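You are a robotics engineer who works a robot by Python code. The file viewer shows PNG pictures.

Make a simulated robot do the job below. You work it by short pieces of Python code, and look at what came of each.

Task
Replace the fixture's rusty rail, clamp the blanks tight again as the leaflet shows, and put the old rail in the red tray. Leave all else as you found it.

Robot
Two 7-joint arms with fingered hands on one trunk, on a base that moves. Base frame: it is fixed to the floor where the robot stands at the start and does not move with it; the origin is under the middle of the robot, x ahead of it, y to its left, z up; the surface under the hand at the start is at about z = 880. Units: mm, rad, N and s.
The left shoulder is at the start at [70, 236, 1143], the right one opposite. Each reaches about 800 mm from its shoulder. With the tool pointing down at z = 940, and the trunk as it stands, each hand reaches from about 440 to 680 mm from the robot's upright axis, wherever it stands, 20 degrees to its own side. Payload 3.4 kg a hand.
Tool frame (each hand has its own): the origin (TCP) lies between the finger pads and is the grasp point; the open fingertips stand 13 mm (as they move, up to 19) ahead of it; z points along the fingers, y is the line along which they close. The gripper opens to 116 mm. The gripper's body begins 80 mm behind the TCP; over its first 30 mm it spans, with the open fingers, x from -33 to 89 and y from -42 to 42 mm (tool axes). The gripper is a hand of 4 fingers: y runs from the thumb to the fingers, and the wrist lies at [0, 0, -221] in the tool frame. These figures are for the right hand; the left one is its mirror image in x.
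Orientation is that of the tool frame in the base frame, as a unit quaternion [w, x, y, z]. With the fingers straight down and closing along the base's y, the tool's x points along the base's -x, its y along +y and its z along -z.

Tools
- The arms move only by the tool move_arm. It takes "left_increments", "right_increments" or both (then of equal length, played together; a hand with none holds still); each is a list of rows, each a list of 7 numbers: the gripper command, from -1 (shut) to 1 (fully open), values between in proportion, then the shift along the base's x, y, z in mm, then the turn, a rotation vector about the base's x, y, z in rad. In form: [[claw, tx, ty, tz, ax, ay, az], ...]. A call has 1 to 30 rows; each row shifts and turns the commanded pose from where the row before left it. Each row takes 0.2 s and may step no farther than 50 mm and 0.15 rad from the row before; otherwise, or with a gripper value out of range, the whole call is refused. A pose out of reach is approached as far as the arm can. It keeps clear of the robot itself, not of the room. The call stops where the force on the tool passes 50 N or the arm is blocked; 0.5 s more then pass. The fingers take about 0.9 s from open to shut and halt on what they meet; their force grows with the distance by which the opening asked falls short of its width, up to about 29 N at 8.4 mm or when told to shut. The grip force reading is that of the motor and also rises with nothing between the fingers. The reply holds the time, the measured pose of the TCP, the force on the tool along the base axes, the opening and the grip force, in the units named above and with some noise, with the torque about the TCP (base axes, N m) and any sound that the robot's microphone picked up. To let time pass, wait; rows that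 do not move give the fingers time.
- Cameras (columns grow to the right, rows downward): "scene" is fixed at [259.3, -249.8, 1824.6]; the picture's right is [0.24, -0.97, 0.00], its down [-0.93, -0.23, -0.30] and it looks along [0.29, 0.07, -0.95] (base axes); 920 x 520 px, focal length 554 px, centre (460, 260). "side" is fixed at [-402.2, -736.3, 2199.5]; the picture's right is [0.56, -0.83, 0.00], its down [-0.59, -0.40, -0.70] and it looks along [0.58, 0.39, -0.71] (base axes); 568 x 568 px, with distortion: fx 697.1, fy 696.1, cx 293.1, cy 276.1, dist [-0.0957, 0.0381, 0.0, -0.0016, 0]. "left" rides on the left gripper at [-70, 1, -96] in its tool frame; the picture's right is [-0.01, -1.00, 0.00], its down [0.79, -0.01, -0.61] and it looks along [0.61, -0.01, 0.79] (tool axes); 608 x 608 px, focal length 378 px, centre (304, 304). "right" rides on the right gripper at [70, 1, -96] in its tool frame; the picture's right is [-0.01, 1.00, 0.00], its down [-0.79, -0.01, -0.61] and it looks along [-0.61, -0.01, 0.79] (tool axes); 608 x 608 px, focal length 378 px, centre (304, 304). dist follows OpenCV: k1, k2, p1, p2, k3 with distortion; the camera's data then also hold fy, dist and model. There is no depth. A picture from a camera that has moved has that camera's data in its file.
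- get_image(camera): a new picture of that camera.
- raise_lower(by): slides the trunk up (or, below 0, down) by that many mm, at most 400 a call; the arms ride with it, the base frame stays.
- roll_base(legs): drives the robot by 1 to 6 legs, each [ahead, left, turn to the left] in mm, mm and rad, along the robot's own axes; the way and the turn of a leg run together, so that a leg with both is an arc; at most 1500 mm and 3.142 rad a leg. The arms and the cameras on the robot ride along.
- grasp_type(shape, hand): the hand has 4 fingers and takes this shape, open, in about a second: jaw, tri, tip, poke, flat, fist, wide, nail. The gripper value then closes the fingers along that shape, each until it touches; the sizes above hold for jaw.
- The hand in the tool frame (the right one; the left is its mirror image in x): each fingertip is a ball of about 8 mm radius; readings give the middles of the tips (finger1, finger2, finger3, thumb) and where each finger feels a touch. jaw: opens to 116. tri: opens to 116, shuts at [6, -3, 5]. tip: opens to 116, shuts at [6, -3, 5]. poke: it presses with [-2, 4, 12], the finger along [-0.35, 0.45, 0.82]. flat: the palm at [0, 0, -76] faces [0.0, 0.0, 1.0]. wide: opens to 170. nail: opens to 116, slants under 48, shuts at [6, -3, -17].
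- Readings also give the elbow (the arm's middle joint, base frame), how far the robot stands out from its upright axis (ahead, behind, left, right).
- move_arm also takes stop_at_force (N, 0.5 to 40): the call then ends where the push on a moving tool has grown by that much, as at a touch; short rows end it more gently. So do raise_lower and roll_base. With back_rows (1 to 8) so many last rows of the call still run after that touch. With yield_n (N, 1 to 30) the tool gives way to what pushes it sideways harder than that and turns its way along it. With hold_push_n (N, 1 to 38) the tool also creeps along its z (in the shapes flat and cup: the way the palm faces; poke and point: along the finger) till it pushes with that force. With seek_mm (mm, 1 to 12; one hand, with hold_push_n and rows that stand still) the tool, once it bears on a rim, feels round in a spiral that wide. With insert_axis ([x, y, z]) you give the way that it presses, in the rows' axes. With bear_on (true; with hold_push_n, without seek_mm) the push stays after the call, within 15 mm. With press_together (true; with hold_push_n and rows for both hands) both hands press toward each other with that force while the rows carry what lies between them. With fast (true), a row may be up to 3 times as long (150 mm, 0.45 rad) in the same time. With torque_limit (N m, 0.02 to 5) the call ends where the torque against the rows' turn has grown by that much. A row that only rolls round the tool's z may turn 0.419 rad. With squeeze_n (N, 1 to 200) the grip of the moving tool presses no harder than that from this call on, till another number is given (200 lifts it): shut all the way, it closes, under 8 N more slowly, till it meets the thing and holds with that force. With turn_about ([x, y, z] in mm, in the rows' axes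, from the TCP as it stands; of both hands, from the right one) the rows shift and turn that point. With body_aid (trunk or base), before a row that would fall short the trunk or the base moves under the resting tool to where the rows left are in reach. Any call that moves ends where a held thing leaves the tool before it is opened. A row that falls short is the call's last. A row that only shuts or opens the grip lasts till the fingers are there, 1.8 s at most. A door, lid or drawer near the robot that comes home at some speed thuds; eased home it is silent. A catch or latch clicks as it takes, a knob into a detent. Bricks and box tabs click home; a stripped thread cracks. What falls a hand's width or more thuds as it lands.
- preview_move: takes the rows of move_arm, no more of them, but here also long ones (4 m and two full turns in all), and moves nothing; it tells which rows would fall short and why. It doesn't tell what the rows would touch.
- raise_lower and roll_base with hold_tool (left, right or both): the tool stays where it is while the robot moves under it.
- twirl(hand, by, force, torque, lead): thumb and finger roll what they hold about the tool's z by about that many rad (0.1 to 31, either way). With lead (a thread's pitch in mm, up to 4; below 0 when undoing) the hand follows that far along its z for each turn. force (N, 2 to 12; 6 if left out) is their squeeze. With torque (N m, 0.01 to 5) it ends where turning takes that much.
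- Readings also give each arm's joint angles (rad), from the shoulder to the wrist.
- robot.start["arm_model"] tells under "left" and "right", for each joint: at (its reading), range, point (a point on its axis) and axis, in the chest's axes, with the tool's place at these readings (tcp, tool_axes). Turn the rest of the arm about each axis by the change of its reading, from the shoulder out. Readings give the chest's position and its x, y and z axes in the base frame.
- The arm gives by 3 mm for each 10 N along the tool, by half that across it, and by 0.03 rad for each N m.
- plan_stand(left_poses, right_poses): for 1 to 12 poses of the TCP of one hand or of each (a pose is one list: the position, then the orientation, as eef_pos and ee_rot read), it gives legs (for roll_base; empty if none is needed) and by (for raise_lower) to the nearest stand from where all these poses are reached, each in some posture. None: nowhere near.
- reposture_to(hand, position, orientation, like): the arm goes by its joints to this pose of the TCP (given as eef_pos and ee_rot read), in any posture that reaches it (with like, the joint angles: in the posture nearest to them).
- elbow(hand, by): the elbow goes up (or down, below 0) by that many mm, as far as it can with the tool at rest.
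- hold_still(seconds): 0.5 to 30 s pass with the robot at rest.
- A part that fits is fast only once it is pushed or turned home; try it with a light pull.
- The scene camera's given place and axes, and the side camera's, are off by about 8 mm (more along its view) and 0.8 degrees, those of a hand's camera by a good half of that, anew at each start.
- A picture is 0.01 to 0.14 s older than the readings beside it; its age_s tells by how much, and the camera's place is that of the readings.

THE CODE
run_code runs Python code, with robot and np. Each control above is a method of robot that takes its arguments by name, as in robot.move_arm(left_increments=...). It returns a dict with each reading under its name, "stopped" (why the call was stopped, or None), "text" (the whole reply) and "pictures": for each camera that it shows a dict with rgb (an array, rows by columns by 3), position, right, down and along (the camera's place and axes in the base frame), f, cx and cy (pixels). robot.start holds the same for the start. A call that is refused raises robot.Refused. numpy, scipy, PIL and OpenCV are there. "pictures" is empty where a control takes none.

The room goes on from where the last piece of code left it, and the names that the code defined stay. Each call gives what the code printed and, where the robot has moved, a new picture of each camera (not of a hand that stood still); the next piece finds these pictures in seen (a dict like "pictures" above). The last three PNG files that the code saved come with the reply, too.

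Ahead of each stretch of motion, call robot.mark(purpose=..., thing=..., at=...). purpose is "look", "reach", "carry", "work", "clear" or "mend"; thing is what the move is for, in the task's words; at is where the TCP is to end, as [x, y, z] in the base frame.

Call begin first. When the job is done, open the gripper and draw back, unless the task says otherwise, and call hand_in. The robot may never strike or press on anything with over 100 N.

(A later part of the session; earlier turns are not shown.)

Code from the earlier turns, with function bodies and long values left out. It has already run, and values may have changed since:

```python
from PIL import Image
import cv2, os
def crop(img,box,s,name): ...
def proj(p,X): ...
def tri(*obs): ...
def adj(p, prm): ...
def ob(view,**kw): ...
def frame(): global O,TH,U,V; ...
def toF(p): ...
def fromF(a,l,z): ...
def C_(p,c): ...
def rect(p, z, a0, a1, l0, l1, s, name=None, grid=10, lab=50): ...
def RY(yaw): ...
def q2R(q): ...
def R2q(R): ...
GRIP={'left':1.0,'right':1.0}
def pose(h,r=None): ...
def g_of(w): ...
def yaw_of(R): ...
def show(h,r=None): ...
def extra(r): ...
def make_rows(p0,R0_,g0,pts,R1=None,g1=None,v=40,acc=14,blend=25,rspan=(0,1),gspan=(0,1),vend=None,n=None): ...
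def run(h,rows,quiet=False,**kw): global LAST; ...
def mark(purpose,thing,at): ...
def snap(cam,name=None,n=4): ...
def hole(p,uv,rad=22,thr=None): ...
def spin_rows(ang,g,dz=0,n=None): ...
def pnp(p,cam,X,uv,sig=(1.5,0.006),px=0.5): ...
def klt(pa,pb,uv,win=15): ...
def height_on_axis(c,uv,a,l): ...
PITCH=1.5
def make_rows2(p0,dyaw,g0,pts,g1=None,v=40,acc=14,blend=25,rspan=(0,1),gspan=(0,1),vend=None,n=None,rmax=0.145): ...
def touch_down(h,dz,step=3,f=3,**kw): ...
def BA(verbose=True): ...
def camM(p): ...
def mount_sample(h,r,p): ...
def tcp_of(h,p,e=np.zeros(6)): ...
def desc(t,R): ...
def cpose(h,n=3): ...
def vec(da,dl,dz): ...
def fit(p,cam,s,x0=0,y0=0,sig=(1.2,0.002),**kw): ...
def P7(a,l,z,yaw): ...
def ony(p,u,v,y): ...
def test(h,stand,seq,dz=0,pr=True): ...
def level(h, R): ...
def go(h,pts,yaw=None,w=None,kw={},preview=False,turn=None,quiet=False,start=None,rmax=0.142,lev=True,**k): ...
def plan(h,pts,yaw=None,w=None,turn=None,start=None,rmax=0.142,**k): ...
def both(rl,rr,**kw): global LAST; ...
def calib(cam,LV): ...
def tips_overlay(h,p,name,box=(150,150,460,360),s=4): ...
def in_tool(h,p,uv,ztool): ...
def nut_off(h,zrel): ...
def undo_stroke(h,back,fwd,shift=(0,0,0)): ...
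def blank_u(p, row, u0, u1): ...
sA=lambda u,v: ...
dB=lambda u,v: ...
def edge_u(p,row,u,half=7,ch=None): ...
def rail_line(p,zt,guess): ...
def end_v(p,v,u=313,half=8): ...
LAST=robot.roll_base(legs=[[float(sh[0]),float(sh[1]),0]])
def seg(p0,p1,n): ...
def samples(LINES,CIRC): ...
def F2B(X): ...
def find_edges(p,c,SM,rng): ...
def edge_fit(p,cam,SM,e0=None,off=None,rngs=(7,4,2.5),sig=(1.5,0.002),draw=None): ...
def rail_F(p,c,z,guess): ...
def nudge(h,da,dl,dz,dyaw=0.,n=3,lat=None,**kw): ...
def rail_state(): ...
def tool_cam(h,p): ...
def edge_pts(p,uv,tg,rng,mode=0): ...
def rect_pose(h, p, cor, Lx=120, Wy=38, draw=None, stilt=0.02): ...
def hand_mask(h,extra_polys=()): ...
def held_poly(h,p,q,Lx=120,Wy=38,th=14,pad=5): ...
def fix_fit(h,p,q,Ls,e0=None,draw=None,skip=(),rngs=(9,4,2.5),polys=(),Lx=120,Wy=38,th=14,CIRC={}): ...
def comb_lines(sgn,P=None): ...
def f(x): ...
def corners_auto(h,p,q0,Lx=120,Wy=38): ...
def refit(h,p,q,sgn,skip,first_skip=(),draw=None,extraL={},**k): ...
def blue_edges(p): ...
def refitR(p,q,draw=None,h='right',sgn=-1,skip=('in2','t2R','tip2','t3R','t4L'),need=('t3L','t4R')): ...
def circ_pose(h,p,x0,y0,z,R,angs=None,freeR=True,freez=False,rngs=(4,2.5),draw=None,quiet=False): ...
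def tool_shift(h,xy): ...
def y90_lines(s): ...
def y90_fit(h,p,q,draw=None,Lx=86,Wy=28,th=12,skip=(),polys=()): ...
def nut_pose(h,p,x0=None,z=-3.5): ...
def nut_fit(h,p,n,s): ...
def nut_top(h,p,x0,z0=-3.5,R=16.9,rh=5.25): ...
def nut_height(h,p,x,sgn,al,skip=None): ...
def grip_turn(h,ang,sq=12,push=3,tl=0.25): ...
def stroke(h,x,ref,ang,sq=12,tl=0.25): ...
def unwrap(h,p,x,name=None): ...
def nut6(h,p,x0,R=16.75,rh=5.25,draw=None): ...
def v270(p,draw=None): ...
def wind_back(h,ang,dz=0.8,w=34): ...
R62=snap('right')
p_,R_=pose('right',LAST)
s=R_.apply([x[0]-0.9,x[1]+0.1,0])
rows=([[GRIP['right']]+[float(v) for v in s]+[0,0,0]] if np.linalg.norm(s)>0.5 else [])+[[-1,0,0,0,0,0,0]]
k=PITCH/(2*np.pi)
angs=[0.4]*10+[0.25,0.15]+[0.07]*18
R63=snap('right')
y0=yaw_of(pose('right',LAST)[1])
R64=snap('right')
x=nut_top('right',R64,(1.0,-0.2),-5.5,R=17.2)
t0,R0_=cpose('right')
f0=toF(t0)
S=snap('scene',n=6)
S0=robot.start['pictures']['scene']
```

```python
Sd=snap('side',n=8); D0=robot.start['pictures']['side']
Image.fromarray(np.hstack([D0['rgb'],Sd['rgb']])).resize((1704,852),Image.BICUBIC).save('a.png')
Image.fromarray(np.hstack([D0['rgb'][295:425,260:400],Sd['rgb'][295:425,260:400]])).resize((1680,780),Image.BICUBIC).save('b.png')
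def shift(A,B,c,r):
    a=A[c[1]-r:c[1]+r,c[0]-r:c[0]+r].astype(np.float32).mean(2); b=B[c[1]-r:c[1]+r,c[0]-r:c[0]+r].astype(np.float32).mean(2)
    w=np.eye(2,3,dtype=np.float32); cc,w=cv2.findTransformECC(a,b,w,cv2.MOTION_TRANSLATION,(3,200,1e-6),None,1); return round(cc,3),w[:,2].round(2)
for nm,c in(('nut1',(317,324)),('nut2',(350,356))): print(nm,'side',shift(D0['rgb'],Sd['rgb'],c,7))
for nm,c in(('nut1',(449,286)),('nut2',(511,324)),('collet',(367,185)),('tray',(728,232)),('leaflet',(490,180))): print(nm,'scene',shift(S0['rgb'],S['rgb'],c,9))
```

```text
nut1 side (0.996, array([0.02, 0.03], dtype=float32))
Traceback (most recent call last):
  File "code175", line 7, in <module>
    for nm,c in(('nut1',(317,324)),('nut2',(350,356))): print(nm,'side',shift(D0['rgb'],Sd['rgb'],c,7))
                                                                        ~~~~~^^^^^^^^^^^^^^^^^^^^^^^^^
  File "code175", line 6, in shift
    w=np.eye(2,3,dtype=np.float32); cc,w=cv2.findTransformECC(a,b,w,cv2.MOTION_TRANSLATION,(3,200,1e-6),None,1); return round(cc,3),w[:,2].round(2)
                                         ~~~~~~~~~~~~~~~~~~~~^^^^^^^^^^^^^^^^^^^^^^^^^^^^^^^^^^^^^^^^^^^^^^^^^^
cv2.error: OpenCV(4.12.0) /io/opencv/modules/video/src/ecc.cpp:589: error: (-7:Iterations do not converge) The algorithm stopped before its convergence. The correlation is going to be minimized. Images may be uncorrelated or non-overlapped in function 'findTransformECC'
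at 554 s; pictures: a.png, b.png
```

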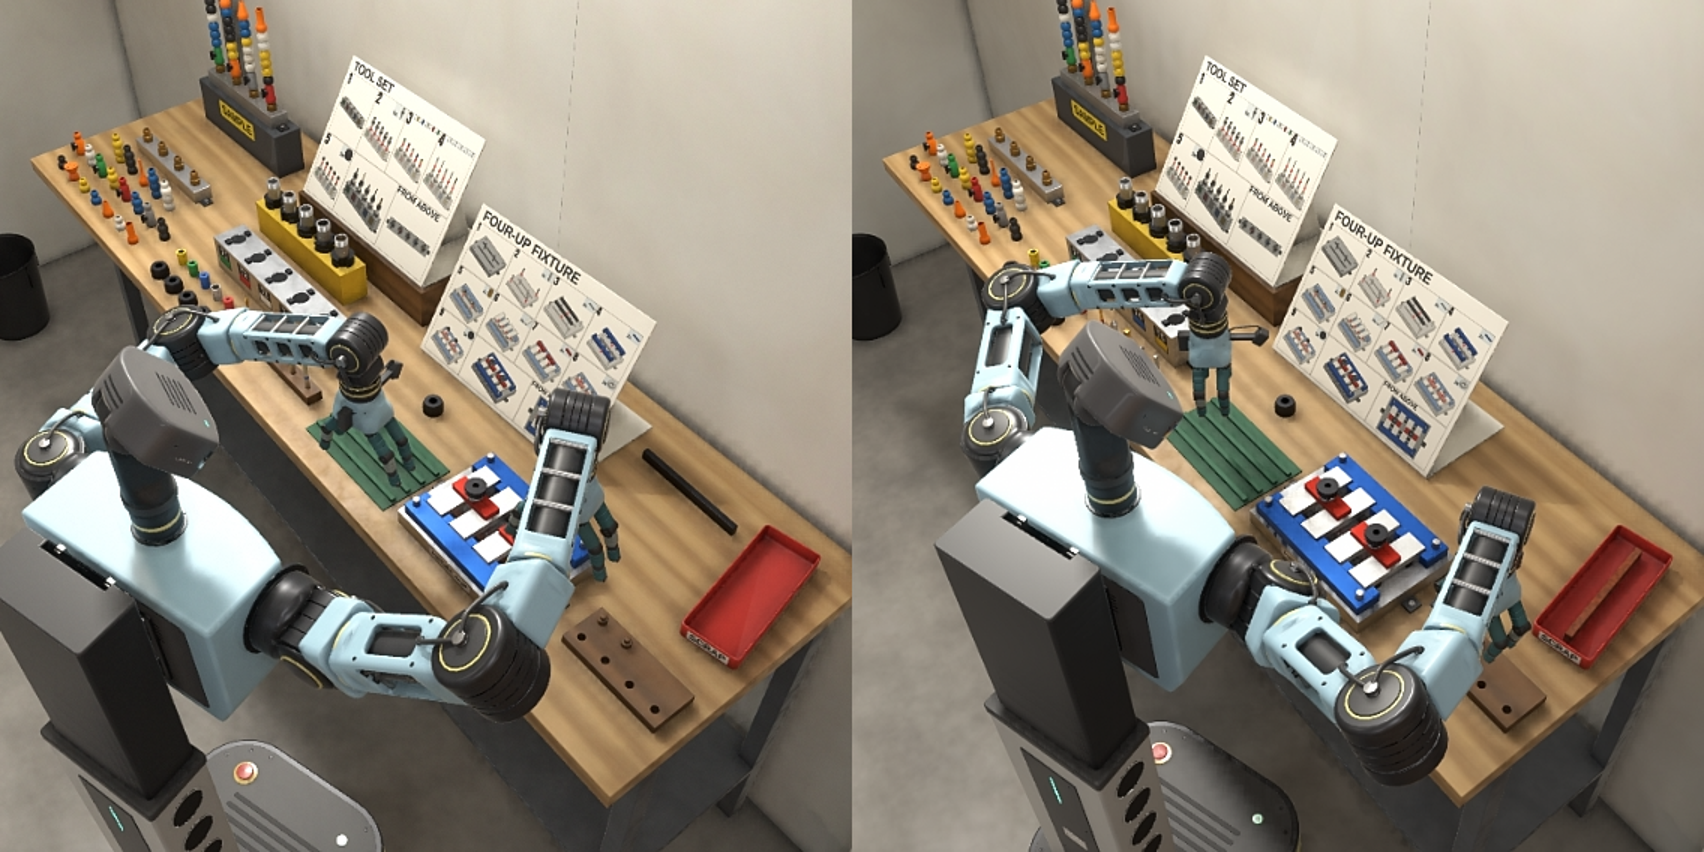

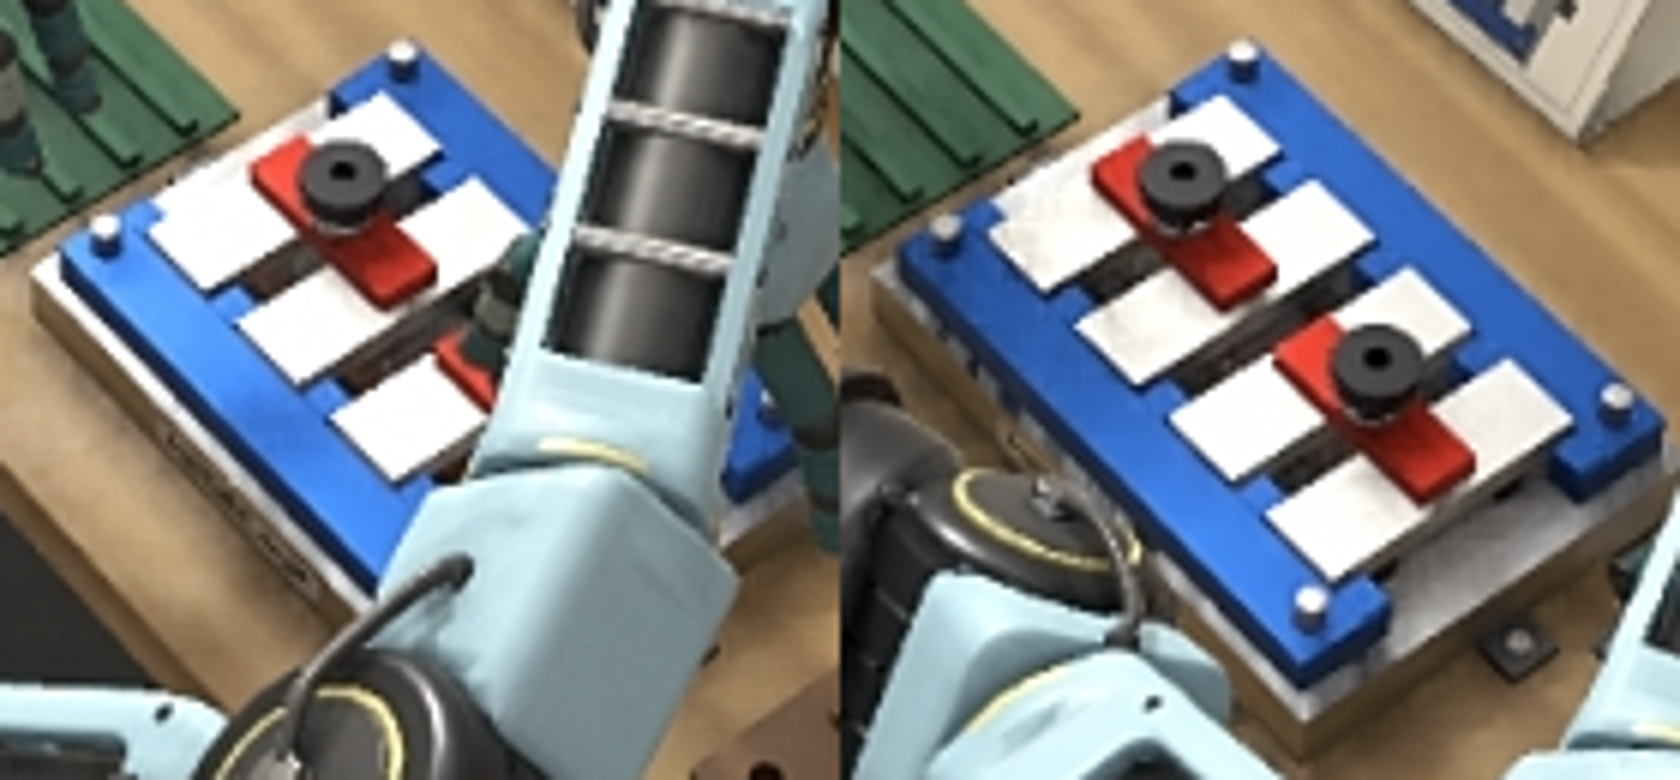

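Request:
hand_in()

```text
Handed in.
```

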